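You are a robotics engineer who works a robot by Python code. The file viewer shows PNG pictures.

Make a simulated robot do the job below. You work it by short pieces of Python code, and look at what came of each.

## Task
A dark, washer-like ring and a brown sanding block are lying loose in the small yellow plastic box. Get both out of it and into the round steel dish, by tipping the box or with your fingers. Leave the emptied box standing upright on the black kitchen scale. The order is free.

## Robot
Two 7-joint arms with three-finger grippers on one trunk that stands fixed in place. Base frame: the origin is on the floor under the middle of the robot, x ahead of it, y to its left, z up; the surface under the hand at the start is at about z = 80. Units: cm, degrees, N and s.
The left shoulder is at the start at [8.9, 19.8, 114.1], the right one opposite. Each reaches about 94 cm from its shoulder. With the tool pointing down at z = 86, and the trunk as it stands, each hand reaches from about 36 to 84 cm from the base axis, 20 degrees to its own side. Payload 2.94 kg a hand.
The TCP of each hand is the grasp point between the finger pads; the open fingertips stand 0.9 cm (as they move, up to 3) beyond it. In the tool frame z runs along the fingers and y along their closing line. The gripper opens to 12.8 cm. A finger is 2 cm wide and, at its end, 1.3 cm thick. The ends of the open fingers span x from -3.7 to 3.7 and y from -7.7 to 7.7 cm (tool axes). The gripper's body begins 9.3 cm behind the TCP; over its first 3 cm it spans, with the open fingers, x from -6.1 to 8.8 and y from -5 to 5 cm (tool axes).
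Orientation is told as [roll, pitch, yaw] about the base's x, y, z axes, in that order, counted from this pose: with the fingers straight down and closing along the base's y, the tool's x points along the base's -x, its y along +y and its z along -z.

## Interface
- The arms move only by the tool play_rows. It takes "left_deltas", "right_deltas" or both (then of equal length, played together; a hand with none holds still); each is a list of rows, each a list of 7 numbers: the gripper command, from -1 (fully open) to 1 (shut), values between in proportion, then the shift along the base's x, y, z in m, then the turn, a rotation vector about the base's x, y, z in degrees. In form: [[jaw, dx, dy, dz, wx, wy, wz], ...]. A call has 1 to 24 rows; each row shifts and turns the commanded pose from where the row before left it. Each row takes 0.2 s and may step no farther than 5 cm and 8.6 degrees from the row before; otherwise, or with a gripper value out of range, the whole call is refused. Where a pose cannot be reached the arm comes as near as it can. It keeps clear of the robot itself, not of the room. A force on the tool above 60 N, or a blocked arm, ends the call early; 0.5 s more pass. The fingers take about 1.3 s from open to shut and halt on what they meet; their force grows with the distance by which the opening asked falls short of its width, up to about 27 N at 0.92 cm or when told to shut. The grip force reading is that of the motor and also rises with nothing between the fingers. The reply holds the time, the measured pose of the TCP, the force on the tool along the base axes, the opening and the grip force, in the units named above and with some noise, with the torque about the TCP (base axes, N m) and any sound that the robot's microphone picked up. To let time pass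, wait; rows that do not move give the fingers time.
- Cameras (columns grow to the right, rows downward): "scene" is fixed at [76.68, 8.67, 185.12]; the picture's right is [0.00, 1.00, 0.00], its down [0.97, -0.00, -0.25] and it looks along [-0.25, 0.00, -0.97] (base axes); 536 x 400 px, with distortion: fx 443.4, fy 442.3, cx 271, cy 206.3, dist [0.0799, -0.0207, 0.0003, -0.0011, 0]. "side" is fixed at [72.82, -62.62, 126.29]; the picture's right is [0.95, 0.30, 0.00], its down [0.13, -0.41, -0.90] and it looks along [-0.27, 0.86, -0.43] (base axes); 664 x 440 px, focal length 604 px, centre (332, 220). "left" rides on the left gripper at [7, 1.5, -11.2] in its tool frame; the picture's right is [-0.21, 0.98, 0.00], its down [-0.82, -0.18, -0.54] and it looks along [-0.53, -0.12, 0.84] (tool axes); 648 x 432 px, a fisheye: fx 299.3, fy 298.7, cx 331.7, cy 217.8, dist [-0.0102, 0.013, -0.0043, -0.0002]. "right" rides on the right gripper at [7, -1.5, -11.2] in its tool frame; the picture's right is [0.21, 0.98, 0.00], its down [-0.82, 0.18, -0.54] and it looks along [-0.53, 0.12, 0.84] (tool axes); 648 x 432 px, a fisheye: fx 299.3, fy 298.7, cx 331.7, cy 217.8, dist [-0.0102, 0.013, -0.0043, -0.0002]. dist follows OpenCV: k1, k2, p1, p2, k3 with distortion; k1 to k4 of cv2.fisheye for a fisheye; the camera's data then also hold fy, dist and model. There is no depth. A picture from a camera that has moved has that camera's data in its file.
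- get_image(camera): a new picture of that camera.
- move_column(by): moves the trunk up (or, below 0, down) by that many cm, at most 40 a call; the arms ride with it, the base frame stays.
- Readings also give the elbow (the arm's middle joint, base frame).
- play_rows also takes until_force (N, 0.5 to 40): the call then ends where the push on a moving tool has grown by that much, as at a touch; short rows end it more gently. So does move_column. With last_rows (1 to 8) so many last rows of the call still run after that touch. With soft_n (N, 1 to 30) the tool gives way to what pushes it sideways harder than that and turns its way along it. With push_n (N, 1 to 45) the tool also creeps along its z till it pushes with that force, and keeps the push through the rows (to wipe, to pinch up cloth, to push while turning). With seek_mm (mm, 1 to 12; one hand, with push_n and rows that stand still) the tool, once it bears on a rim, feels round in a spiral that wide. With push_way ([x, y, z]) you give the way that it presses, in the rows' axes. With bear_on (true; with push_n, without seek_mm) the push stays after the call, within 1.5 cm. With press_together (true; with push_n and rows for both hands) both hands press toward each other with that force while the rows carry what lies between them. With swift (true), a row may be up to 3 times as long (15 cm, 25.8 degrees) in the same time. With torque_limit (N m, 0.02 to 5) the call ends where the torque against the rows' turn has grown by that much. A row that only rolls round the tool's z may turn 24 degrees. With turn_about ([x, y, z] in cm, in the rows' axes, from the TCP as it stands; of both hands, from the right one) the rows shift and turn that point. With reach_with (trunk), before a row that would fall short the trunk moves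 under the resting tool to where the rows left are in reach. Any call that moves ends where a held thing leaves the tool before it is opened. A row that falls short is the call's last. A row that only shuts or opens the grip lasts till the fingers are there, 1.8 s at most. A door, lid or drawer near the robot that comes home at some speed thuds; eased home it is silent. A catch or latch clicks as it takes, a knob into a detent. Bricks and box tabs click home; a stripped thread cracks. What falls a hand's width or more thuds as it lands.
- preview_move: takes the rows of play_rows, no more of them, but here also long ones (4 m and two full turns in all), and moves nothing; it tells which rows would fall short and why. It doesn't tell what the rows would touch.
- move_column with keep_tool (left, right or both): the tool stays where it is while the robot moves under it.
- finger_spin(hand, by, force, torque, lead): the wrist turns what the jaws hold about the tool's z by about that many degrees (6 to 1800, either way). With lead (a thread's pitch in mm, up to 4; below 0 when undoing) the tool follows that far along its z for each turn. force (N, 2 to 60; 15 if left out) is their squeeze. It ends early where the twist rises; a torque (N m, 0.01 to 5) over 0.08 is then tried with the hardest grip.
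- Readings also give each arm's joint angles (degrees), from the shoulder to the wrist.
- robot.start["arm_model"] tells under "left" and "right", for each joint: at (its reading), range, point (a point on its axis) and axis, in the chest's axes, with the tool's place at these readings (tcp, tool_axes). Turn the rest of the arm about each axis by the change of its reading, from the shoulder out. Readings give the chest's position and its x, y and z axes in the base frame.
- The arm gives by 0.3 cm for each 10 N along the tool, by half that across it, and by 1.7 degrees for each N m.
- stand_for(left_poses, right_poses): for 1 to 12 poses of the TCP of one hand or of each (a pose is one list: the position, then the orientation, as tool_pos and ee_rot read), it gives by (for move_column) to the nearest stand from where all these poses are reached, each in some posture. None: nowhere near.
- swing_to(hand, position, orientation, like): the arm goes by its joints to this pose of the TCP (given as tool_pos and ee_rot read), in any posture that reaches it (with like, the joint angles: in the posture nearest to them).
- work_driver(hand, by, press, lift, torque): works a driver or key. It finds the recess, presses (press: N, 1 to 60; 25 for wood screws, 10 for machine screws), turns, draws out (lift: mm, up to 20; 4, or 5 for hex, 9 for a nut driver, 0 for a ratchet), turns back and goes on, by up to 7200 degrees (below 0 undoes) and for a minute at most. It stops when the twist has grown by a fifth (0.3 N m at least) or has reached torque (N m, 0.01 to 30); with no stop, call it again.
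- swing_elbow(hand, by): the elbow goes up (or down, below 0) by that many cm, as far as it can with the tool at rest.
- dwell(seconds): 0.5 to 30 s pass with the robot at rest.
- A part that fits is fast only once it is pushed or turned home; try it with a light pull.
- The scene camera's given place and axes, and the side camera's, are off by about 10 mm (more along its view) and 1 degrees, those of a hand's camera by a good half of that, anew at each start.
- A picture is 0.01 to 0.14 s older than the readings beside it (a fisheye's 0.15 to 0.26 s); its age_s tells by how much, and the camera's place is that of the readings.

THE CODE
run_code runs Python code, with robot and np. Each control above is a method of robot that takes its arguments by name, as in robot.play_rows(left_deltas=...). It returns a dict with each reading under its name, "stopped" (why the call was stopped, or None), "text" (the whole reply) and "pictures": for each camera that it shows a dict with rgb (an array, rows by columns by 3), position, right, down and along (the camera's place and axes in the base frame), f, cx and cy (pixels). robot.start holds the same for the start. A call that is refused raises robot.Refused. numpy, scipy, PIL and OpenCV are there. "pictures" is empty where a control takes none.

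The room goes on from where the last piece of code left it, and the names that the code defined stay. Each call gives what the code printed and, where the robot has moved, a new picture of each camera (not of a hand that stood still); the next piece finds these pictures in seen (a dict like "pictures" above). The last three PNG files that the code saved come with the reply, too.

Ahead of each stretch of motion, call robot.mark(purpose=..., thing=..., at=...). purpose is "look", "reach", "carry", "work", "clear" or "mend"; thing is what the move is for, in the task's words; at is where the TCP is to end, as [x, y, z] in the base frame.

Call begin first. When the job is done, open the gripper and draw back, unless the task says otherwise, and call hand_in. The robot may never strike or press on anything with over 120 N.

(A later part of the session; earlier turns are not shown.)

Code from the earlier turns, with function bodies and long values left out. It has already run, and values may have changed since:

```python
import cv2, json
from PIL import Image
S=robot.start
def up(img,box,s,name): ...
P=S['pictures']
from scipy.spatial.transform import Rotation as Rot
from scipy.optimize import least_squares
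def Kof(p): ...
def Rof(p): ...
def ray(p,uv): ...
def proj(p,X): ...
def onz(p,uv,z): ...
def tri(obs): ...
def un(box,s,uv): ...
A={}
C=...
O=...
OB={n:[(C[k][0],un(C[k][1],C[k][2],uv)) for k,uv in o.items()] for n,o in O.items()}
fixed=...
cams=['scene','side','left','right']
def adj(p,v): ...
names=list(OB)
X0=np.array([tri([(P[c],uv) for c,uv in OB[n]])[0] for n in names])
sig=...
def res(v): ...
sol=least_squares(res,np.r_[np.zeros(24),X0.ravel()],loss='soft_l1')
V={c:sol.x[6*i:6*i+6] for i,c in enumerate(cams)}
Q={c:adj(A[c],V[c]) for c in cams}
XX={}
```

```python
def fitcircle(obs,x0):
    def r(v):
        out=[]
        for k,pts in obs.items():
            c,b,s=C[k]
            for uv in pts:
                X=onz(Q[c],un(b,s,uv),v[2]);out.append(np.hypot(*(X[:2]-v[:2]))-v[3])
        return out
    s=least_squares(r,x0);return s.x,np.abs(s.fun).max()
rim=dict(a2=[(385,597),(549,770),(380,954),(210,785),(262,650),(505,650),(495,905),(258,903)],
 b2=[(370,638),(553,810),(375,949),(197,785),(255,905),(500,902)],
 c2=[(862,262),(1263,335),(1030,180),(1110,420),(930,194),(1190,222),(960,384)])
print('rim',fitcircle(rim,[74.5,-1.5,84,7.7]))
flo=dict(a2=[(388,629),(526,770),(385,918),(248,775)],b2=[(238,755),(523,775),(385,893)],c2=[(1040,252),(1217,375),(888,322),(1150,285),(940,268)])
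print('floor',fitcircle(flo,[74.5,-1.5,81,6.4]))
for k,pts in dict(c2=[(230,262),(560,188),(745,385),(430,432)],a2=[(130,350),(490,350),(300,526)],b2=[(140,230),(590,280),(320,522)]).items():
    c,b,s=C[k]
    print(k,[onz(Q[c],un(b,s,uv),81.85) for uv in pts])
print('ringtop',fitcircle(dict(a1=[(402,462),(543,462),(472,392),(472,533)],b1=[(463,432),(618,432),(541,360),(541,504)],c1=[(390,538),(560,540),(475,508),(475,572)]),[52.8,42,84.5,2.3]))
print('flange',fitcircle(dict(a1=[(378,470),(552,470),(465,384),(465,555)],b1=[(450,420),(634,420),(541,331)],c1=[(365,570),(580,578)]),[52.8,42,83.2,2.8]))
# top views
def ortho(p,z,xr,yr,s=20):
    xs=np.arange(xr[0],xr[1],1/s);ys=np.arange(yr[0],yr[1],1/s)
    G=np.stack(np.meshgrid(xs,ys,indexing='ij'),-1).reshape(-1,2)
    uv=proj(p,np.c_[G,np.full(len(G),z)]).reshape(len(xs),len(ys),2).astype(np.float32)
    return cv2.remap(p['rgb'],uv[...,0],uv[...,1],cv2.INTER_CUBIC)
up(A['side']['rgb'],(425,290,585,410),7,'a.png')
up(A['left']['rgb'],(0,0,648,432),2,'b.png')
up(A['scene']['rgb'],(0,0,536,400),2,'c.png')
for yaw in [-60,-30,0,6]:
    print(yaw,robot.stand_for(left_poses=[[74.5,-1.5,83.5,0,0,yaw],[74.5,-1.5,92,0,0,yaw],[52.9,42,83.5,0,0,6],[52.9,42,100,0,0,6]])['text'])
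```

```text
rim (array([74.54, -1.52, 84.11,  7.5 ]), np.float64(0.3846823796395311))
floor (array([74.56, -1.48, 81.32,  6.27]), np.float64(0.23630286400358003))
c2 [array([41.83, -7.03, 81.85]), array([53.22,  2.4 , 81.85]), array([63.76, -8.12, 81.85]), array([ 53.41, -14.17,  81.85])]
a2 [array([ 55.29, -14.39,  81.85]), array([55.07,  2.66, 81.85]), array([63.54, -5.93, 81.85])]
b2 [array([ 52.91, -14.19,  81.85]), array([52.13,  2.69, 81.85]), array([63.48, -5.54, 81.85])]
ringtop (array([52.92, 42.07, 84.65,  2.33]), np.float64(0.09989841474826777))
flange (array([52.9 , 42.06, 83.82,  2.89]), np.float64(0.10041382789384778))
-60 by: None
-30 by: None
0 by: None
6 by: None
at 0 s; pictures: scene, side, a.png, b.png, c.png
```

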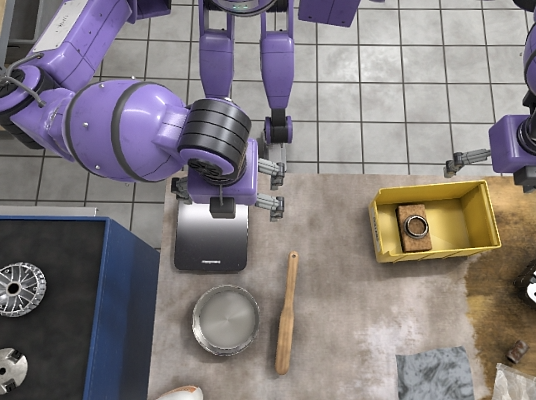

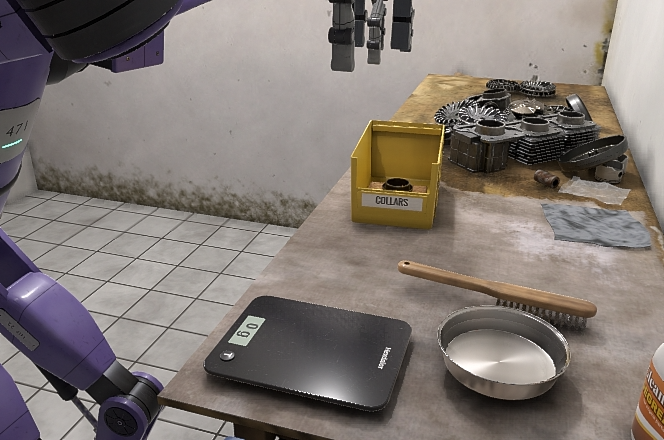

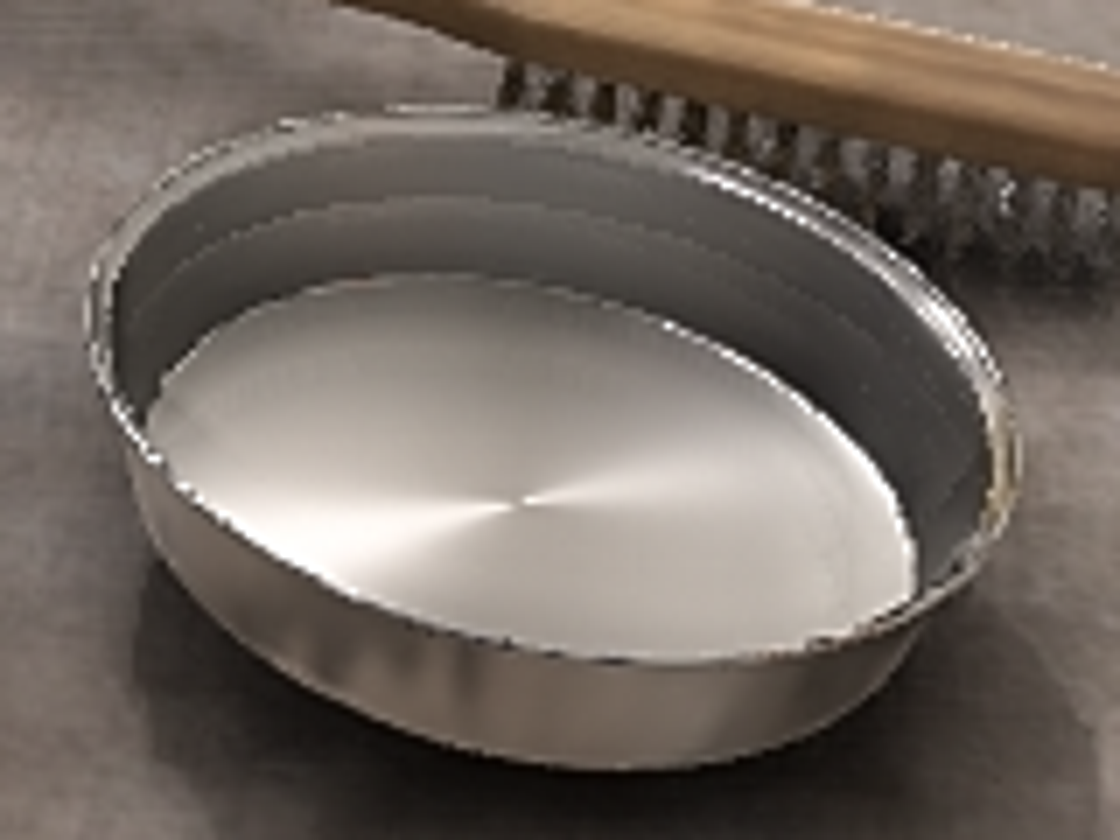

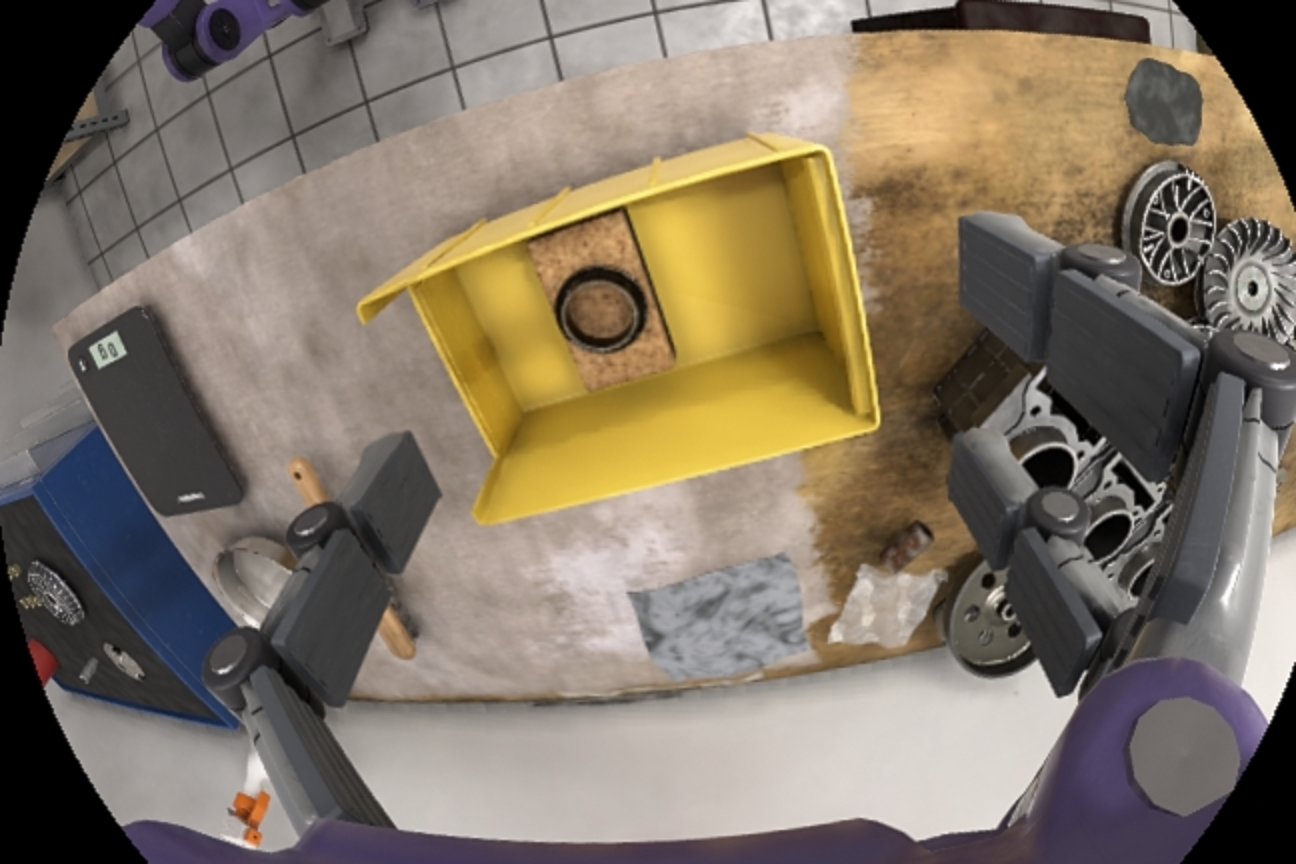

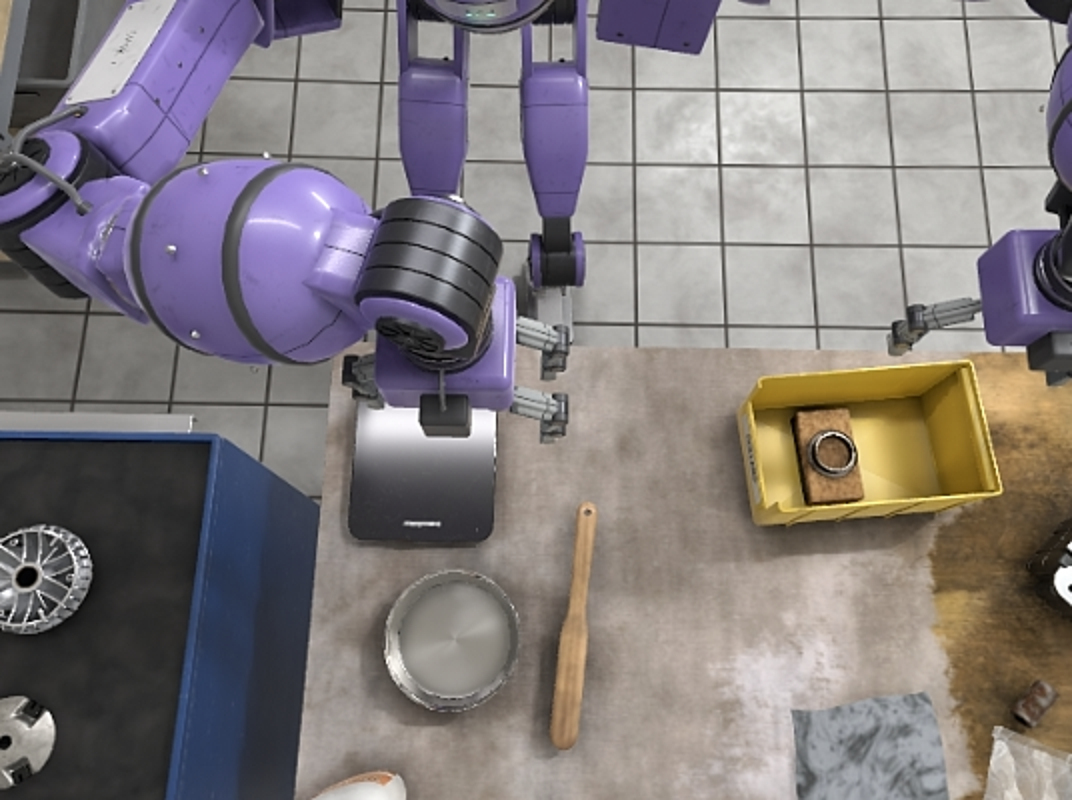

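```python
for pose in [[52.9,42,83.5,0,0,6],[52.9,42,100,0,0,6],[74.5,-1.5,84,0,0,0],[74.5,-1.5,84,0,0,-40],[74.5,-1.5,92,0,0,0],[74.5,-1.5,84,0,-15,-20],[74.5,10,84,0,0,0],[74.5,41,84,0,0,0],[54,5,91,0,0,0],[54,25,91,0,0,0]]:
    print(pose,'L',robot.stand_for(left_poses=[pose])['text'],'R',robot.stand_for(right_poses=[pose])['text'])
r=robot.preview_move(left_deltas=[[0,.049,-.055,-.07,0,0,6],[0,0,0,-.165,0,0,0],[0,0,0,.165,0,0,0],[0,.216,-.435,-.07,0,0,-26],[0,0,0,-.09,0,0,0]],
  right_deltas=[[-1,-.08,-.35,-.05,0,0,0]]+[[-1,0,0,0,0,0,0]]*4)
print(r)
```

```text
[52.9, 42, 83.5, 0, 0, 6] L by: 0.0 R by: None
[52.9, 42, 100, 0, 0, 6] L by: 0.0 R by: None
[74.5, -1.5, 84, 0, 0, 0] L by: None R by: -20.0
[74.5, -1.5, 84, 0, 0, -40] L by: None R by: -20.0
[74.5, -1.5, 92, 0, 0, 0] L by: None R by: -10.0
[74.5, -1.5, 84, 0, -15, -20] L by: 0.0 R by: -20.0
[74.5, 10, 84, 0, 0, 0] L by: 0.0 R by: None
[74.5, 41, 84, 0, 0, 0] L by: -20.0 R by: None
[54, 5, 91, 0, 0, 0] L by: 10.0 R by: 0.0
[54, 25, 91, 0, 0, 0] L by: 0.0 R by: -10.0
{'stopped': None, 'text': "left hand would fall short: row 2, 4, 5 (row 2: the arm would meet the robot's body; short by 3.6 cm and 0.0 degrees; no clear posture reaches the last pose from here; it does with the tool turned by [6.0, -14.0, 0.0] degrees about the base axes; with reach_with the robot looks for a place from which the rows are in reach)", 'left hand would fall short': "row 2, 4, 5 (row 2: the arm would meet the robot's body; short by 3.6 cm and 0.0 degrees; no clear posture reaches the last pose from here; it does with the tool turned by [6.0, -14.0, 0.0] degrees about the base axes; with reach_with the robot looks for a place from which the rows are in reach)", 'pictures': {}}
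at 0 s; pictures: scene, side
```

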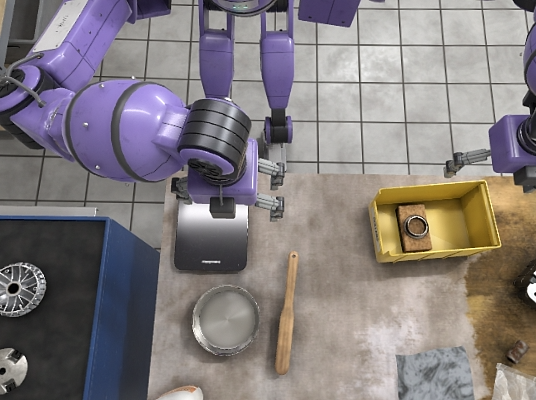

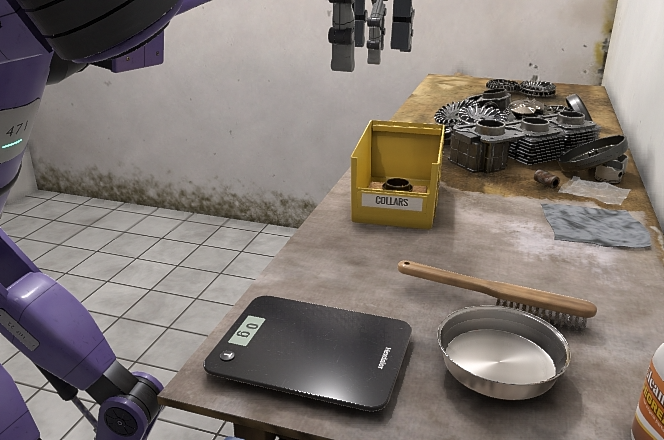

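```python
AM=S['arm_model']
def fk(h,q,st=S):
    m=AM[h];R=np.eye(3);t=np.zeros(3);pts=[]
    for i in range(7):
        p=np.array(m['point'][i]);a=np.array(m['axis'][i]);a=a/np.linalg.norm(a)
        pts.append(R@p+t)
        Ri=Rot.from_rotvec(a*np.radians(q[i]-m['at'][i])).as_matrix()
        t=R@(p-Ri@p)+t;R=R@Ri
    Cc=np.array(st['chest axes']).T;c=np.array(st['chest position'])
    return Cc@(R@np.array(m['tcp'])+t)+c, Cc@R@np.array(m['tool_axes']).T,[Cc@p+c for p in pts]
R0=np.diag([-1.,1,-1])
def Rt(rpy): return Rot.from_euler('xyz',rpy,degrees=True).as_matrix()@R0
print(fk('left',S['left_joint angles']))
def ik(h,pos,rpy,q0,st=S,w=0.002):
    rg=np.array(AM[h]['range']);Rd=Rt(rpy)
    def r(q):
        p,R,_=fk(h,q,st);return np.r_[p-pos,np.degrees(Rot.from_matrix(R@Rd.T).as_rotvec())*.5,w*(q-q0)]
    s=least_squares(r,np.clip(q0,rg[:,0]+.1,rg[:,1]-.1),bounds=(rg[:,0],rg[:,1]));return s.x,np.linalg.norm(s.fun[:6])
q=np.array(S['left_joint angles'])
for pos,rpy in [([52.9,42,100],[0,0,6]),([52.9,42,87],[0,0,6]),([52.9,42,83.5],[0,0,6]),([52.9,42,100],[0,0,6]),([74.5,-1.5,92],[0,-14,-18]),([74.5,-1.5,85],[0,-14,-18]),([77.5,-2.5,85],[0,-17,-18])]:
    q,e=ik('left',np.array(pos),rpy,q);print(pos,q,round(e,2),fk('left',q)[2][3])
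def legs(p0,r0,way):
    out=[];p=np.array(p0,float);R=Rot.from_euler('xyz',r0,degrees=True)
    for pos,rpy in way:
        Rn=Rot.from_euler('xyz',rpy,degrees=True)
        out.append([0]+list((np.array(pos)-p)/100)+list((Rn*R.inv()).as_rotvec(degrees=True)));p=np.array(pos,float);R=Rn
    return [[float(a) for a in o] for o in out]
def pv(way,rmove=(-.08,-.35,-.05)):
    L=legs(S['left_tool_pos'],[0,0,0],way)
    return robot.preview_move(left_deltas=L,right_deltas=[[-1,*rmove,0,0,0]]+[[-1,0,0,0,0,0,0]]*(len(L)-1))['text']
for rpy in [[0,0,6],[0,5,6],[0,-5,6],[0,0,-30],[0,0,40]]:
    print(rpy,pv([([52.9,42,100],rpy),([52.9,42,90],rpy),([52.9,42,86],rpy),([52.9,42,83.5],rpy)]))
```

```text
(array([ 48.19,  47.51, 107.55]), array([[-1.,  0.,  0.],
       [ 0.,  1., -0.],
       [-0., -0., -1.]]), [array([  8.12,  12.54, 114.48]), array([  9.01,  19.78, 114.17]), array([ 10.57,  30.47, 115.73]), array([ 17.11,  54.86, 120.37]), array([ 27.61,  54.52, 124.27]), array([ 48.17,  47.52, 131.36]), array([ 48.18,  47.52, 125.85])])
[52.9, 42, 100] [ -0.2  120.53  25.37  97.66 114.71 -77.58  25.75] 0.0 [ 20.78  50.51 129.76]
[52.9, 42, 87] [-21.79 127.69  25.16  97.96 115.98 -54.57  24.74] 0.0 [ 25.31  48.39 129.17]
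[52.9, 42, 83.5] [-28.62 130.67  26.    96.58 117.3  -48.53  24.02] 0.0 [ 27.19  47.44 128.49]
[52.9, 42, 100] [ -6.94 118.69  33.98  97.28 112.49 -79.7   26.66] 0.0 [ 20.74  51.04 128.64]
[74.5, -1.5, 92] [-59.51 147.    89.99  97.98  87.1  -50.89  41.7 ] 14.95 [ 36.46  40.47 121.95]
[74.5, -1.5, 85] [-66.   147.    89.65  98.86  81.33 -45.84  43.34] 16.38 [ 36.32  41.18 119.37]
[77.5, -2.5, 85] [-66.   147.    89.22  97.63  79.3  -42.3   43.43] 18.01 [ 36.32  41.18 119.35]
[0, 0, 6] left hand would fall short: row 3, 4 (row 3: the arm would meet the robot's body; short by 1.0 cm and 0.0 degrees; another posture of the arm reaches the last pose; with reach_with the robot looks for a place from which the rows are in reach)
[0, 5, 6] left hand would fall short: row 3, 4 (row 3: the arm would meet the robot's body; short by 3.8 cm and 0.0 degrees; another posture of the arm reaches the last pose; with reach_with the robot looks for a place from which the rows are in reach)
[0, -5, 6] every row is in reach
[0, 0, -30] left hand would fall short: row 3, 4 (row 3: the arm would meet the robot's body; short by 1.5 cm and 0.0 degrees; another posture of the arm reaches the last pose; with reach_with the robot looks for a place from which the rows are in reach)
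[0, 0, 40] left hand would fall short: row 3, 4 (row 3: the arm would meet the robot's body; short by 1.0 cm and 0.0 degrees; another posture of the arm reaches the last pose; with reach_with the robot looks for a place from which the rows are in reach)
at 0 s; pictures: scene, side
```

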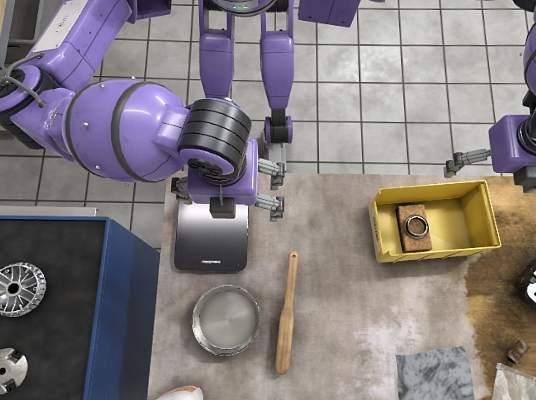

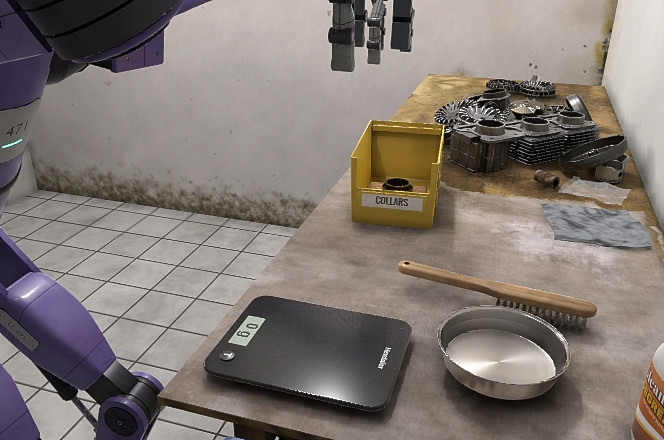

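```python
def ike(h,pos,rpy,q0,ez,st=S):
    rg=np.array(AM[h]['range']);Rd=Rt(rpy)
    def r(q):
        p,R,pts=fk(h,q,st);return np.r_[p-pos,np.degrees(Rot.from_matrix(R@Rd.T).as_rotvec())*.5,0.03*(pts[3][2]-ez),1e-4*(q-q0)]
    s=least_squares(r,np.clip(q0,rg[:,0]+.1,rg[:,1]-.1),bounds=(rg[:,0],rg[:,1]));return s.x,np.linalg.norm(s.fun[:6])
np.set_printoptions(precision=1,suppress=True,linewidth=160)
for pos,rpy in [([48,47.5,107.4],[0,0,0]),([52.9,42,100],[0,0,6]),([52.9,42,83.5],[0,0,6]),([74.5,-1.5,92],[0,-14,-18]),([74.5,-1.5,85],[0,-14,-18]),([77.5,-2.5,85],[0,-17,-18]),([54,5.7,91],[0,0,0]),([46.5,-5.8,91],[0,0,-90])]:
    print(pos,rpy)
    for ez in [105,110,115,120,125]:
        q,e=ike('left',np.array(pos),rpy,np.array([80,50,-30,80,90,-80,0.]),ez);print('   ',q,round(e,2),fk('left',q)[2][3])
```

```text
[48, 47.5, 107.4] [0, 0, 0]
    [  36.1   94.4   22.2   98.4   96.  -115.    20.1] 0.01 [ 18.5  55.  116.7]
    [  36.1   94.4   22.2   98.4   96.1 -115.    20.1] 0.01 [ 18.5  55.  116.7]
    [  36.1   94.4   22.2   98.4   96.1 -115.    20.1] 0.0 [ 18.5  55.  116.7]
    [  25.   100.1   27.3   97.7  100.7 -108.5   19. ] 0.0 [ 17.   54.9 120. ]
    [-33.1 106.4  76.6  95.5 105.5 -99.3  16.6] 0.0 [ 15.5  54.  124.9]
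[52.9, 42, 100] [0, 0, 6]
    [  54.3   81.8    2.6  101.3   85.2 -115.    32.7] 0.01 [ 24.2  53.  109.8]
    [  54.3   82.1    2.3  101.3   85.5 -114.7   32.7] 0.0 [ 24.1  53.  110. ]
    [  55.2   91.2   -6.7  101.3   92.9 -104.9   32.9] 0.0 [ 22.6  53.9 115. ]
    [ 63.6  99.7 -22.8 101.8  99.5 -95.6  31.9] 0.0 [ 21.5  53.8 120. ]
    [114.5 105.5 -81.4 103.7 104.  -86.7  30.2] 0.0 [ 21.  53. 125.]
[52.9, 42, 83.5] [0, 0, 6]
    [ 41.8  77.4  -6.9 101.5  75.9 -95.2  30.4] 0.0 [ 21.1  53.1 105. ]
    [ 45.7  85.9 -18.1 101.7  82.9 -86.1  32.2] 0.0 [ 21.5  54.  110. ]
    [ 56.7  93.6 -36.3 102.3  89.3 -76.8  32.9] 0.0 [ 22.3  54.  115. ]
    [ 86.5  98.9 -73.7 103.4  95.  -67.3  32.6] 0.0 [ 23.7  53.1 120. ]
    [ 131.2   97.  -126.7  102.9  100.8  -57.3   31. ] 0.0 [ 25.7  51.3 125. ]
[74.5, -1.5, 92] [0, -14, -18]
    [ 98.6  30.2 -38.6  70.3  52.7 -98.   29.4] 0.0 [ 46.   22.8 105. ]
    [105.9  37.1 -55.8  70.7  67.4 -88.6  34.9] 0.0 [ 46.8  25.2 110. ]
    [114.2  41.1 -72.4  70.9  79.8 -79.2  37.7] 0.0 [ 47.1  26.  115. ]
    [123.4  42.5 -89.5  71.   92.  -69.5  38.4] 0.0 [ 47.1  25.4 120. ]
    [ 133.4   41.  -108.    70.9  106.2  -59.1   36.6] 0.0 [ 46.5  23.4 125. ]
[74.5, -1.5, 85] [0, -14, -18]
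    [ 98.5  33.6 -52.7  68.9  60.  -85.6  33. ] 0.0 [ 45.8  24.5 105. ]
    [106.7  38.2 -69.6  69.2  72.9 -76.3  37.1] 0.0 [ 46.8  25.6 110. ]
    [115.7  40.  -86.8  69.3  85.2 -66.7  39.1] 0.0 [ 47.3  25.2 115. ]
    [ 125.5   39.  -105.2   69.2   99.2  -56.3   38.6] 0.0 [ 47.4  23.3 120. ]
    [ 136.    33.9 -126.4   68.9  119.4  -44.4   33.2] 0.0 [ 46.8  19.3 125. ]
[77.5, -2.5, 85] [0, -17, -18]
    [ 99.5  30.2 -51.   61.9  56.8 -82.1  29.3] 0.0 [ 46.   22.3 105. ]
    [107.7  35.  -69.9  62.2  71.9 -72.7  34. ] 0.0 [ 47.1  23.5 110. ]
    [116.8  36.7 -88.9  62.3  86.4 -62.9  36. ] 0.0 [ 47.6  23.  115. ]
    [ 126.7   35.1 -109.4   62.2  103.5  -52.1   34.9] 0.0 [ 47.6  20.8 120. ]
    [ 137.7   27.9 -135.4   61.9  132.5  -39.4   25.5] 0.0 [ 46.7  15.7 125. ]
[54, 5.7, 91] [0, 0, 0]
    [  90.2   50.2  -45.5  110.6   77.8 -108.1   73.7] 0.0 [ 42.   35.7 105. ]
    [ 98.1  55.7 -57.  110.9  83.7 -98.8  75.2] 0.0 [ 42.5  37.1 110. ]
    [107.3  59.5 -69.7 111.2  88.8 -89.8  75.8] 0.0 [ 42.8  37.5 115. ]
    [117.8  61.5 -83.5 111.3  93.8 -80.8  75.7] 0.0 [ 42.8  37.1 120. ]
    [129.1  61.4 -98.3 111.3  99.1 -71.5  74.6] 0.0 [ 42.5  35.8 125. ]
[46.5, -5.8, 91] [0, 0, -90]
    [  97.6   36.6  -54.6  114.4   78.4 -108.     3.5] 0.0 [ 45.4  26.5 105. ]
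    [105.2  41.1 -63.9 114.6  83.7 -98.8   5. ] 0.0 [ 46.3  27.6 110. ]
    [113.4  44.1 -73.7 114.8  88.4 -89.8   5.7] 0.0 [ 46.7  28.  115. ]
    [122.1  45.8 -84.  114.9  93.  -80.8   5.5] 0.0 [ 46.6  27.6 120. ]
    [131.4  45.8 -94.9 114.9  97.9 -71.6   4.6] 0.0 [ 46.   26.4 125. ]
at 0 s; pictures: none, as the robot has not moved
```

```python
np.set_printoptions(precision=2,suppress=True,linewidth=160)
from scipy.spatial.transform import Slerp
E=lambda rpy: rpy if isinstance(rpy,Rot) else Rot.from_euler('xyz',rpy,degrees=True)
last=S
def show(r,h='left'):
    global last
    last=r
    print('t',r['clock'],'stop',r['stopped'],'pos',r[h+'_tool_pos'],'rot',r[h+'_ee_rot'],'F',r[h+'_force'],'M',r[h+'_moment'],'w',r[h+'_width'],'g',r[h+'_grasp_force'],'q',r[h+'_joint angles'],'chest',r['chest position'],{k:v for k,v in r.items() if k not in S})
jaw=lambda w: float(1-2*w/12.8)
def path(p0,r0,way,g,vmax=4.2,wmax=7.5,blend=4.,acc=1.6):
    """way: [(pos,rot)], corners rounded, eased in and out; g: a value or a function of the share of the way"""
    Ps=[np.array(p0,float)]+[np.array(w[0],float) for w in way];Rs=Rot.concatenate([E(r0)]+[E(w[1]) for w in way])
    Ls=[max(np.linalg.norm(Ps[i+1]-Ps[i]),np.degrees((Rs[i+1]*Rs[i].inv()).magnitude())*vmax/wmax,1e-3) for i in range(len(way))]
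    T=np.r_[0,np.cumsum(Ls)];Pa=np.array(Ps);sl=Slerp(T,Rs)
    lin=lambda s: np.array([np.interp(s,T,Pa[:,k]) for k in range(3)])
    def pos(s):
        for i in range(1,len(T)-1):
            b=min(blend,Ls[i-1]/2,Ls[i]/2)
            if abs(s-T[i])<b:
                u=(s-T[i]+b)/(2*b);return (1-u)**2*lin(T[i]-b)+2*u*(1-u)*Pa[i]+u*u*lin(T[i]+b)
        return lin(s)
    n=1
    while True:
        v=np.array([min(vmax,acc*(i+.6),acc*(n-i-.4)) for i in range(n)])
        if v.sum()>=T[-1]: break
        n+=1
    ss=np.clip(np.r_[0,np.cumsum(v)]*T[-1]/v.sum(),0,T[-1]);rows=[]
    for i in range(n):
        rows.append([float(g(ss[i+1]/T[-1]) if callable(g) else g)]+[float(a) for a in (pos(ss[i+1])-pos(ss[i]))/100]+[float(a) for a in (sl(ss[i+1])*sl(ss[i]).inv()).as_rotvec(degrees=True)])
    return rows
rr=path(S['right_tool_pos'],[0,0,0],[([53,-29,111],[0,0,0])],-1)
t=robot.preview_move(right_deltas=rr)['text'];print(len(rr),t)
qa=np.array(S['left_joint angles']);qb,e=ike('left',np.array([52.9,41.8,99]),[0,0,6],np.array([54,84,0,101,87,-112,33.]),111)
print(qb,e)
for u in np.linspace(0,1,6): print(fk('left',qa+(qb-qa)*u)[0])
if 'every row' in t:
    robot.mark(purpose='clear',thing='right hand, out of the way to the scale and the dish',at=[53,-29,111])
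    show(robot.play_rows(right_deltas=rr),'right')
    robot.mark(purpose='reach',thing='dark washer-like ring',at=[52.9,41.8,86.2])
    show(robot.swing_to(hand='left',position=[52.9,41.8,99],orientation=[0,0,6],like=[float(a) for a in qb]))
```

```text
10 every row is in reach
[  53.18   84.34   -0.15  101.81   87.1  -110.83   33.16] 7.557935670606334e-08
[ 48.19  47.51 107.55]
[ 48.63  47.4  105.61]
[ 49.35  46.75 103.69]
[ 50.33  45.58 101.9 ]
[ 51.53  43.92 100.32]
[52.9 41.8 99. ]
t 2.4 stop None pos [53.18, -29.05, 110.91] rot [0.2, -0.1, 0.0] F [0.3, -0.6, 1.1] M [0.02, -0.01, -0.01] w 12.8 g 0.0 q [119.2, 92.8, -63.5, 106.1, -71.2, 104.2, -135.2] chest [6.41, -0.04, 115.48] {"right joints allow a turn about the tool's z of": [40.0, -30.0]}
t 4.1 stop None pos [52.94, 41.8, 99.03] rot [-0.1, 0.1, 6.0] F [-0.8, 0.2, -1.2] M [0.01, -0.05, -0.01] w 12.78 g 0.1 q [54.6, 90.2, -7.0, 101.6, 92.0, -104.3, 33.2] chest [6.29, 0.04, 115.59] {}
at 4 s; pictures: scene, right, left, side
```

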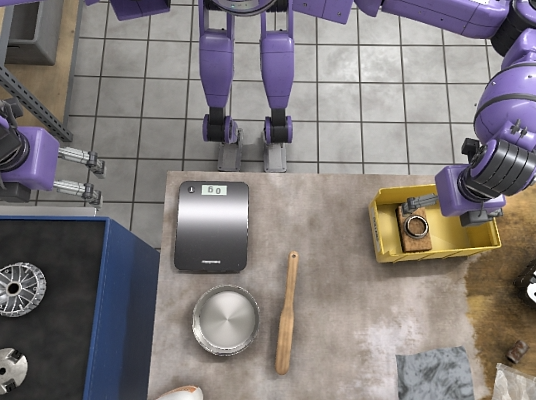

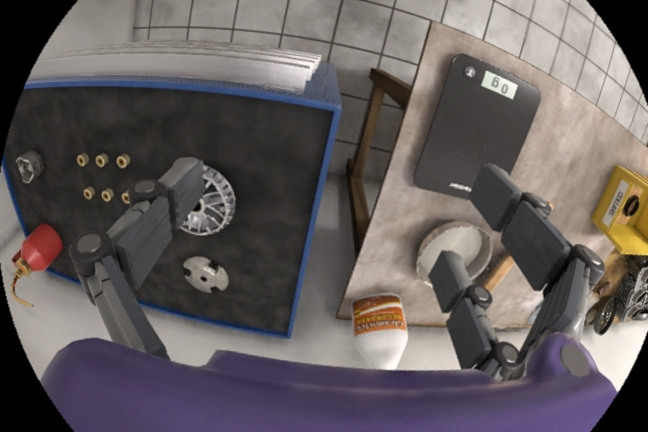

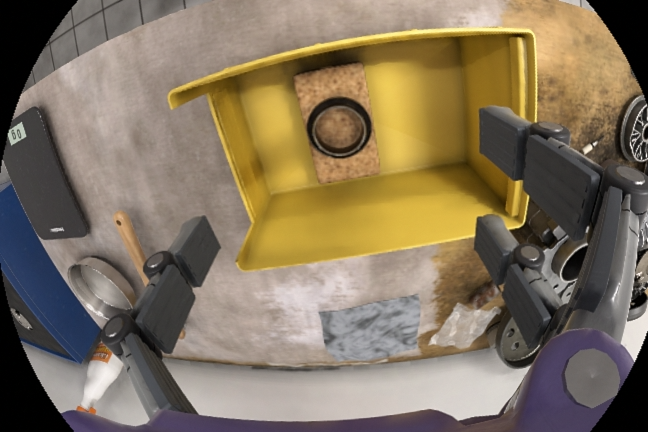

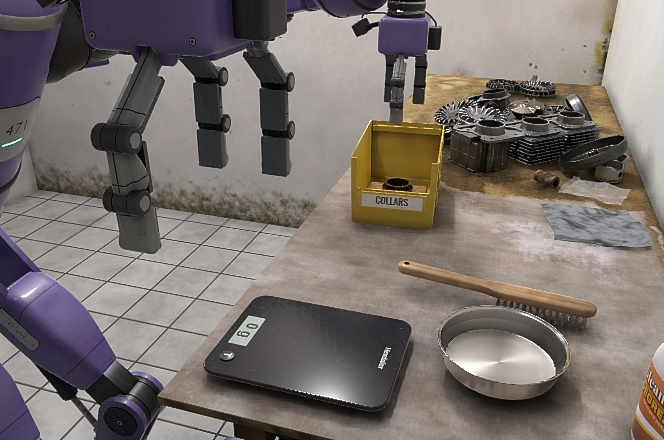

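```python
def cur(c): return adj(seen[c],V[c])
def circ(c,r,z,n=36): return [[c[0]+r*np.cos(a),c[1]+r*np.sin(a),z] for a in np.linspace(0,2*np.pi,n,endpoint=False)]
def overlay(p,box,s,pts,name,gam=1):
    x0,y0,x1,y1=box
    im=cv2.resize(p['rgb'][y0:y1,x0:x1],None,fx=s,fy=s,interpolation=cv2.INTER_CUBIC)
    im=(255*(im/255.)**gam).astype(np.uint8)
    if len(pts):
      for u,v in proj(p,pts): cv2.circle(im,(int(round((u-x0+.5)*s-.5)),int(round((v-y0+.5)*s-.5))),2,(255,0,0),-1)
    Image.fromarray(im).save(name)
def tips(r,h,ext,w=None):
    w=r[h+'_width'] if w is None else w
    L=[[-1,-w/2,ext],[1,-w/2,ext],[-1,-w/2-1.3,ext],[1,-w/2-1.3,ext],[-3.7,w/2,ext],[-1.7,w/2,ext],[1.7,w/2,ext],[3.7,w/2,ext]]
    return list(np.array(L)@Rt(r[h+'_ee_rot']).T+r[h+'_tool_pos'])
H1={c:seen[c] for c in seen};r1=last
pts=[XX[k] for k in ['TNF','TNB','TFB','TFF','kNB','kFB','kFF']]+circ((52.92,42.07),2.33,84.65,12)
overlay(cur('left'),(160,15,560,285),3,pts+tips(last,'left',.9),'a.png',.8)
overlay(cur('side'),(90,0,450,260),4,tips(last,'left',.9)+tips(last,'right',.9),'b.png',.7)
overlay(cur('left'),(280,50,400,195),7,[],'c.png',.5)
def pvl(way,p0=None,r0=None):
    return robot.preview_move(left_deltas=legs(last['left_tool_pos'],last['left_ee_rot'],way))['text']
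def lean(yaw,az,t):
    ax=np.array([np.sin(np.radians(az)),-np.cos(np.radians(az)),0])
    return list((Rot.from_rotvec(ax*np.radians(t))*E([0,0,yaw])).as_euler('xyz',degrees=True))
for t in [8,10,12,14,17]:
    o=lean(6,-22,t)
    print(t,np.round(o,1),pvl([([52.9,41.8,86],[0,0,6]),([52.9,41.8,99],[0,0,6]),([74.5,-1.5,94],o),([76.2,-2.2,84.5],o)]))
```

```text
8 [-3.8 -7.1  6.2] left hand would fall short: row 3, 4 (row 3: the arm would meet the robot's body; short by 43.9 cm and 7.0 degrees; the last pose is in reach with the trunk moved by 5.0 cm; with reach_with the robot looks for a place from which the rows are in reach)
10 [-4.7 -8.8  6.4] left hand would fall short: row 3, 4 (row 3: the arm would meet the robot's body; short by 41.4 cm and 8.0 degrees; another posture of the arm reaches the last pose; with reach_with the robot looks for a place from which the rows are in reach)
12 [ -5.7 -10.6   6.5] left hand would fall short: row 3, 4 (row 3: the arm would meet the robot's body; short by 41.3 cm and 11.0 degrees; another posture of the arm reaches the last pose; with reach_with the robot looks for a place from which the rows are in reach)
14 [ -6.7 -12.3   6.7] left hand would fall short: row 3, 4 (row 3: the arm would meet the robot's body; short by 42.5 cm and 12.0 degrees; another posture of the arm reaches the last pose; with reach_with the robot looks for a place from which the rows are in reach)
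17 [ -8.2 -15.    7.1] left hand would fall short: row 3, 4 (row 3: the arm would meet the robot's body; short by 42.2 cm and 15.0 degrees; another posture of the arm reaches the last pose; with reach_with the robot looks for a place from which the rows are in reach)
at 4 s; pictures: scene, side, a.png, b.png, c.png
```

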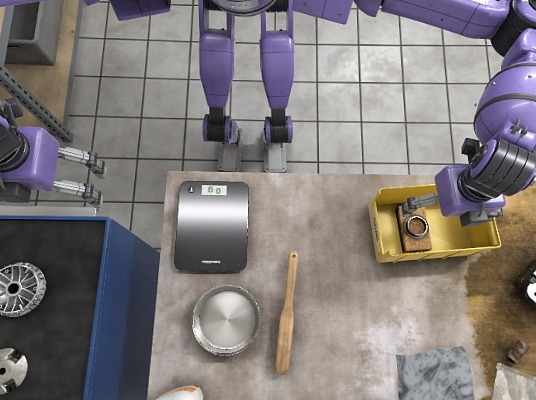

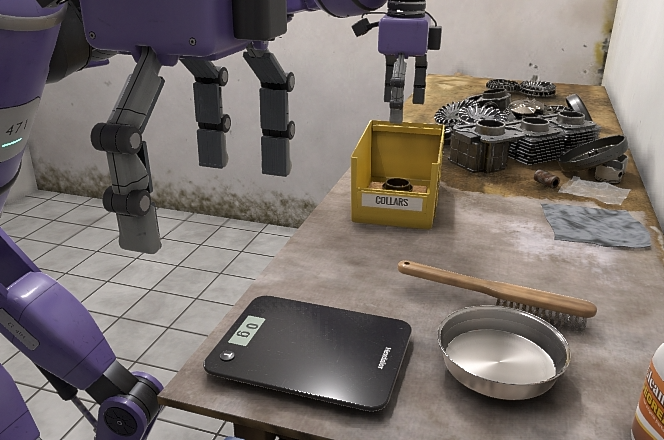

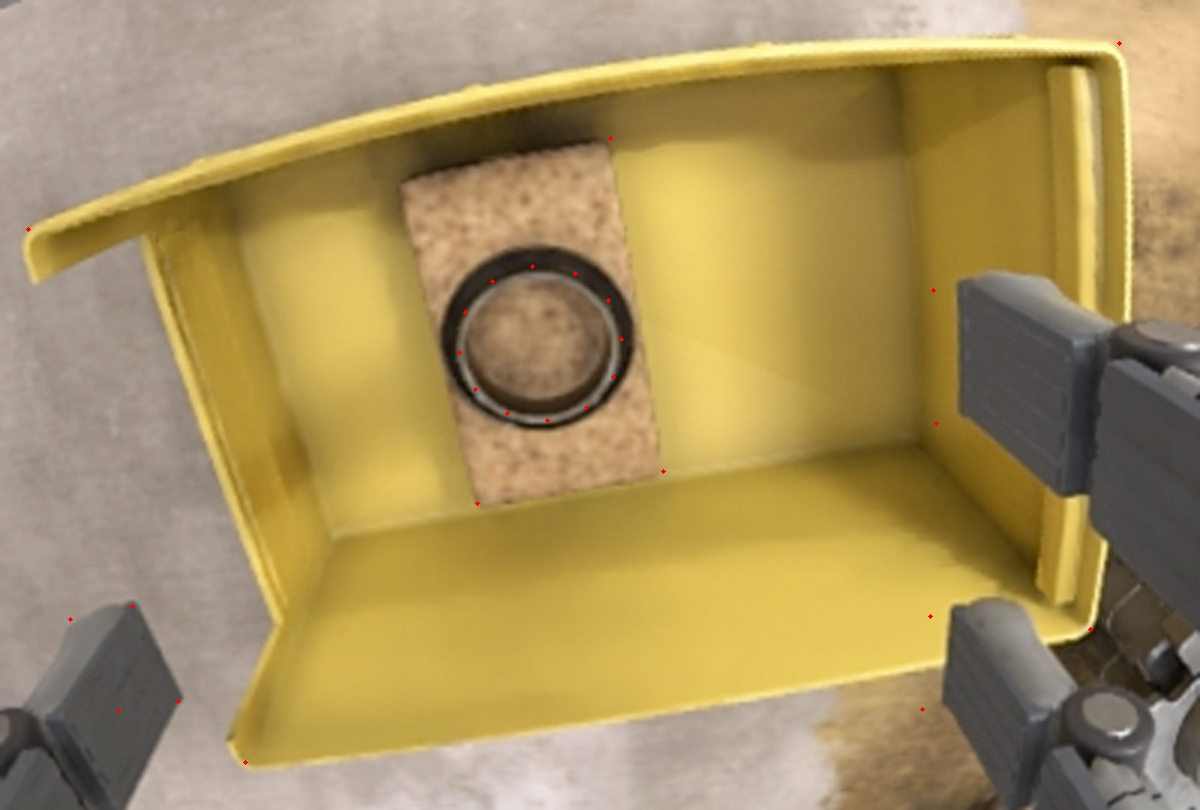

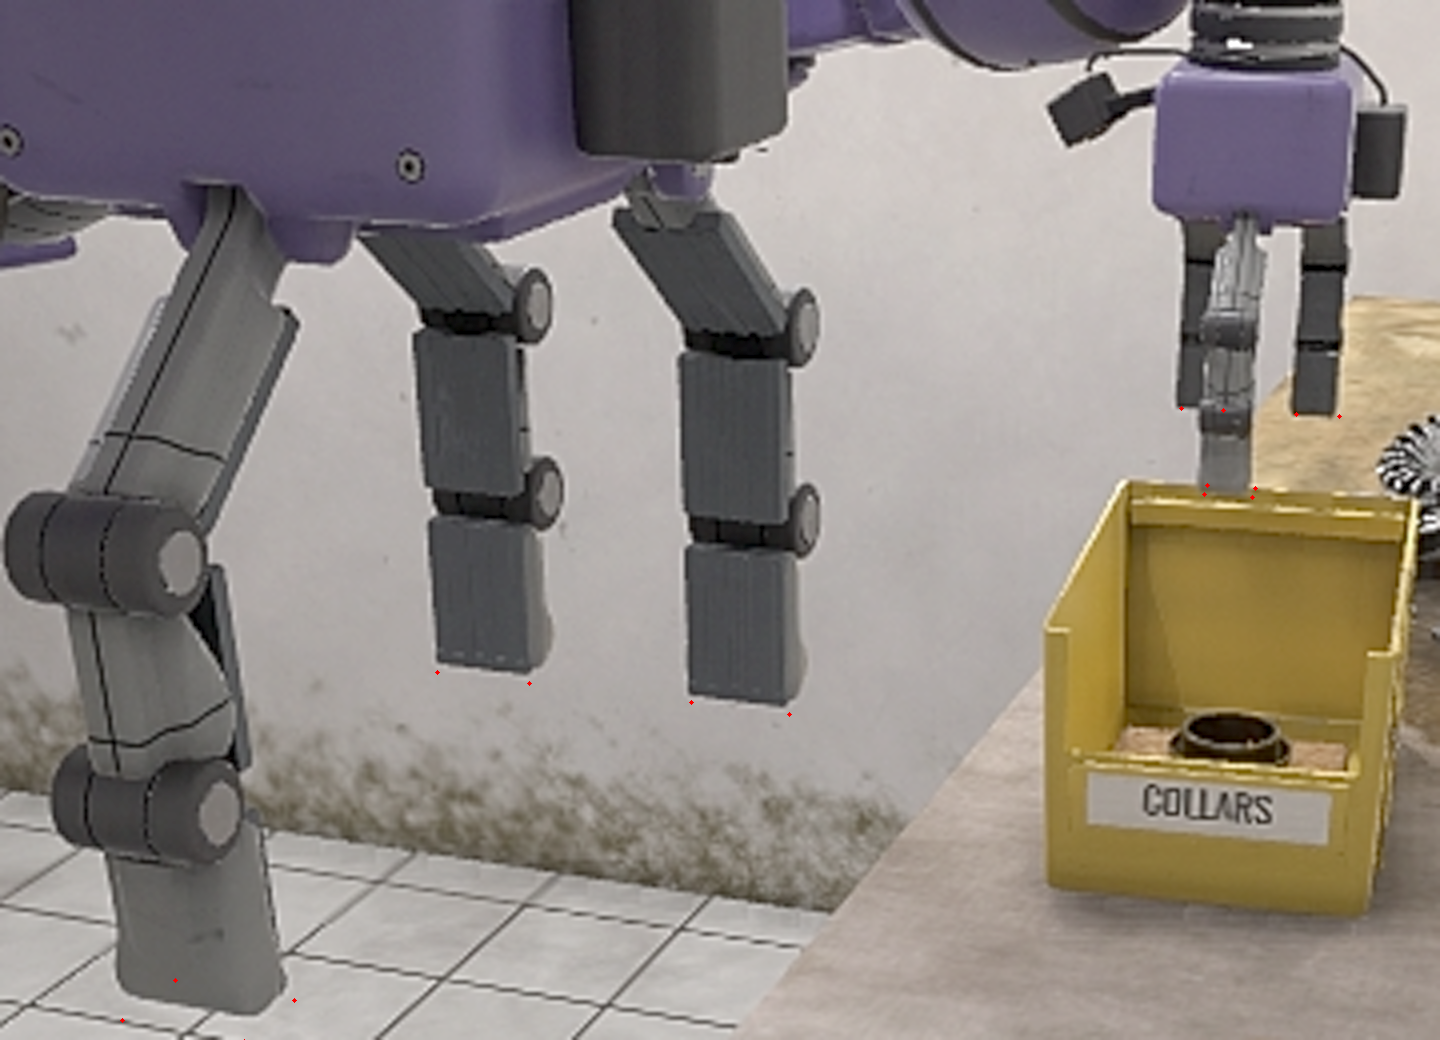

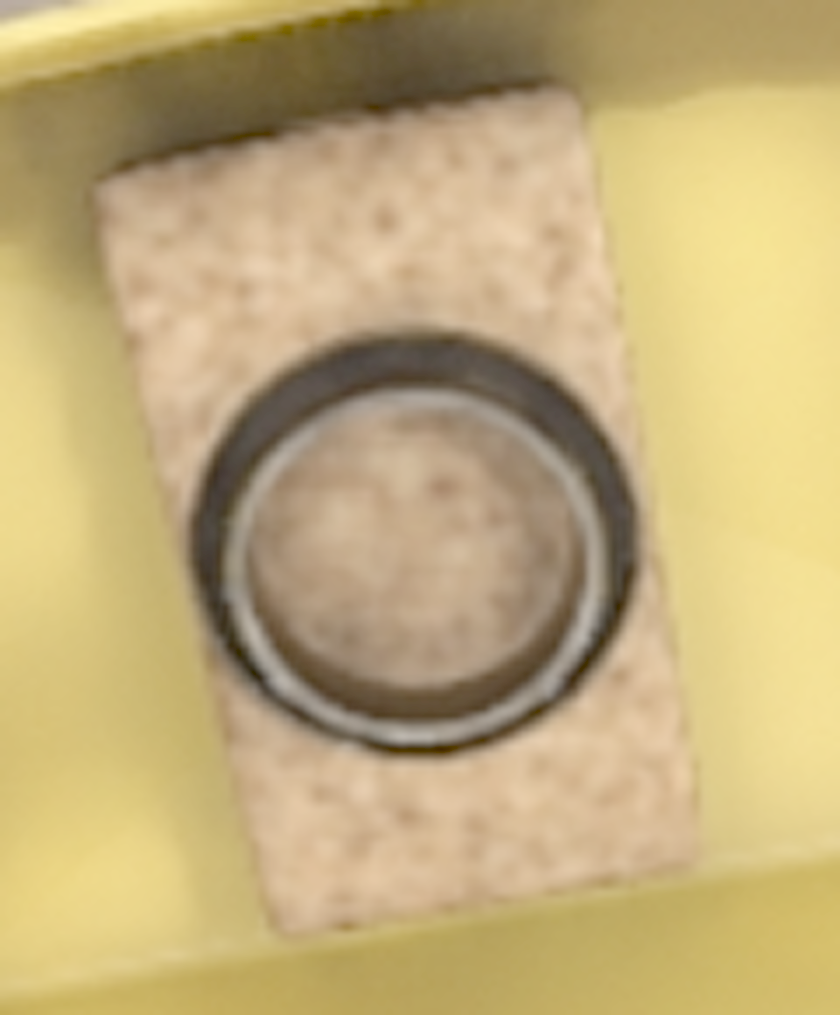

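```python
o=lean(6,-22,14);v=[0,0,6]
dn=[([52.9,41.8,86],v),([52.9,41.8,99],v)]
end=[([74.5,-1.5,94],o),([76.2,-2.2,84.5],o)]
T={'direct':end,
'down only':[([52.9,41.8,83.5],v)],
'up105':dn+[([52.9,41.8,105],v)]+end,
'-y':dn+[([53,35,99],v),([53,28,99],v),([53,20,99],v)]+end,
'+x':dn+[([58,41.8,99],v),([64,41.8,99],v),([70,38,99],v)]+end,
'direct -y':[([53,35,99],v),([53,28,99],v),([53,20,99],v)]+end,
'direct +x':[([58,41.8,99],v),([64,41.8,99],v),([70,38,99],v)]+end,
'up110':dn+[([55,38,110],v),([62,25,108],v)]+end,
'leanfirst':dn+[([56,39,101],o)]+end,
}
for k,w in T.items(): print(k,':',pvl(w))
```

```text
direct : left hand would fall short: row 1, 2 (row 1: the arm would meet the robot's body; short by 41.2 cm and 12.0 degrees; another posture of the arm reaches the last pose; with reach_with the robot looks for a place from which the rows are in reach)
down only : every row is in reach
up105 : left hand would fall short: row 4, 5 (row 4: the arm would meet the robot's body; short by 49.8 cm and 14.0 degrees; another posture of the arm reaches the last pose; with reach_with the robot looks for a place from which the rows are in reach)
-y : left hand would fall short: row 4, 5, 6, 7 (row 4: the arm would meet the robot's body; short by 4.7 cm and 0.0 degrees; another posture of the arm reaches the last pose; with reach_with the robot looks for a place from which the rows are in reach)
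+x : left hand would fall short: row 3, 4, 5, 6, 7 (row 3: the arm would meet the robot's body; short by 1.5 cm and 0.0 degrees; another posture of the arm reaches the last pose; with reach_with the robot looks for a place from which the rows are in reach)
direct -y : left hand would fall short: row 2, 3, 4, 5 (row 2: the arm would meet the robot's body; short by 6.8 cm and 0.0 degrees; another posture of the arm reaches the last pose; with reach_with the robot looks for a place from which the rows are in reach)
direct +x : left hand would fall short: row 1, 2, 3, 4, 5 (row 1: the arm would meet the robot's body; short by 1.7 cm and 0.0 degrees; another posture of the arm reaches the last pose; with reach_with the robot looks for a place from which the rows are in reach)
up110 : left hand would fall short: row 3, 4, 5, 6 (row 3: the arm would meet the robot's body; short by 8.0 cm and 0.0 degrees; another posture of the arm reaches the last pose; with reach_with the robot looks for a place from which the rows are in reach)
leanfirst : left hand would fall short: row 4, 5 (row 4: the arm would meet the robot's body; short by 38.1 cm and 0.0 degrees; another posture of the arm reaches the last pose; with reach_with the robot looks for a place from which the rows are in reach)
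at 4 s; pictures: scene, side
```

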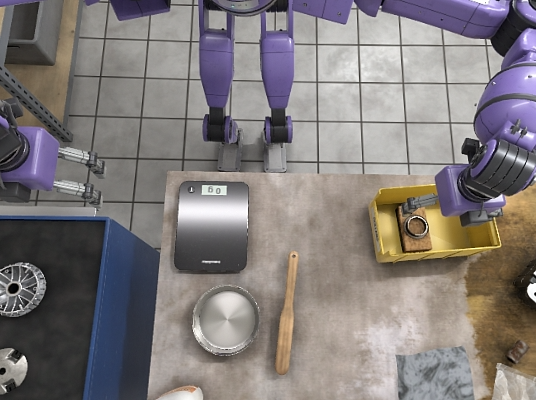

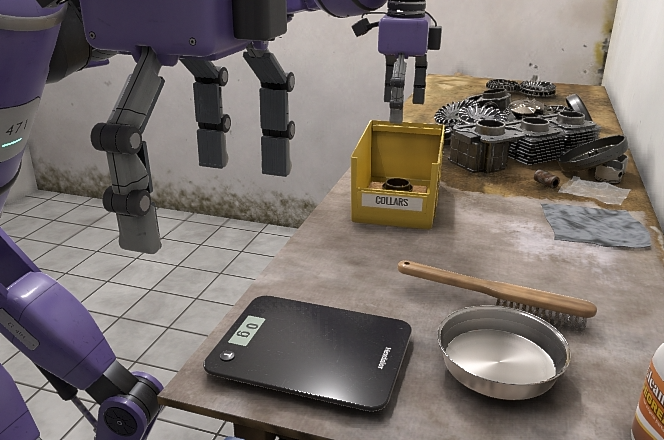

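```python
import re
p0=np.array(last['left_tool_pos']);q0=np.array(last['left_joint angles']);print(last['left_elbow'],last['right_elbow'])
def short(t):
    m=re.search(r'row (\d+): ([^;]*); short by ([\d.]+) cm',t);return (int(m[1]),m[2],float(m[3])) if m else None
for d in [(1,0,0),(-1,0,0),(0,1,0),(0,-1,0),(0,0,1),(0,0,-1),(.7,.7,0),(-.7,-.7,0),(-.3,-.95,0),(.7,0,-.7),(.7,0,.7),(0,-.7,-.7),(0,-.7,.7)]:
    d=np.array(d)/np.linalg.norm(d);t=pvl([(p0+20*d,v)]);s=short(t);L=20-(s[2] if s else 0)
    q=q0.copy()
    for u in np.linspace(0,L,6)[1:]: q,e=ik('left',p0+u*d,v,q,last)
    print(d,s,round(L,1),np.round(q),fk('left',q,last)[2][3])
```

```text
[22.64, 53.93, 114.26] [28.06, -49.91, 126.3]
[1. 0. 0.] (1, "the arm would meet the robot's body", 16.2) 3.8 [  66.   84.  -14.   94.   86. -108.   31.] [ 26.36  52.28 112.51]
[-1.  0.  0.] None 20 [  -1.   76.   56.  132.   97. -115.   39.] [  5.9   55.83 108.3 ]
[0. 1. 0.] None 20 [  48.   94.   -4.   70.   88. -101.   -1.] [ 20.64  54.5  116.31]
[ 0. -1.  0.] (1, "the arm would meet the robot's body", 10.9) 9.1 [  67.   82.  -15.  110.   90. -110.   48.] [ 27.44  51.64 111.42]
[0. 0. 1.] (1, "the arm would meet the robot's body", 13.9) 6.1 [  64.   91.   -8.   99.   95. -112.   33.] [ 23.89  53.39 116.25]
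[ 0.  0. -1.] None 20 [ 43.  78. -16. 100.  76. -87.  31.] [ 21.26  53.16 105.34]
[0.71 0.71 0.  ] (1, "the arm would meet the robot's body", 13.6) 6.4 [  65.   86.  -14.   88.   85. -107.   23.] [ 25.75  52.6  113.12]
[-0.71 -0.71  0.  ] None 20 [  43.   94.    6.  137.  104. -100.   66.] [ 19.75  54.75 116.31]
[-0.3  -0.95  0.  ] (1, "the arm would meet the robot's body", 7.2) 12.8 [  65.   83.  -13.  119.   94. -109.   57.] [ 26.52  52.15 111.82]
[ 0.71  0.   -0.71] (1, "the arm would meet the robot's body", 7.6) 12.4 [  68.   75.  -21.   85.   77. -102.   25.] [ 29.53  49.86 107.81]
[0.71 0.   0.71] (1, "the arm would meet the robot's body", 16.7) 3.3 [  65.   87.  -12.   97.   90. -110.   32.] [ 25.41  52.78 113.91]
[ 0.   -0.71 -0.71] None 20 [  59.   71.  -23.  113.   75. -100.   52.] [ 27.82  49.6  103.5 ]
[ 0.   -0.71  0.71] (1, "the arm would meet the robot's body", 15.0) 5.0 [  64.   88.  -10.  104.   93. -110.   39.] [ 24.99  52.97 114.46]
at 4 s; pictures: scene, side
```

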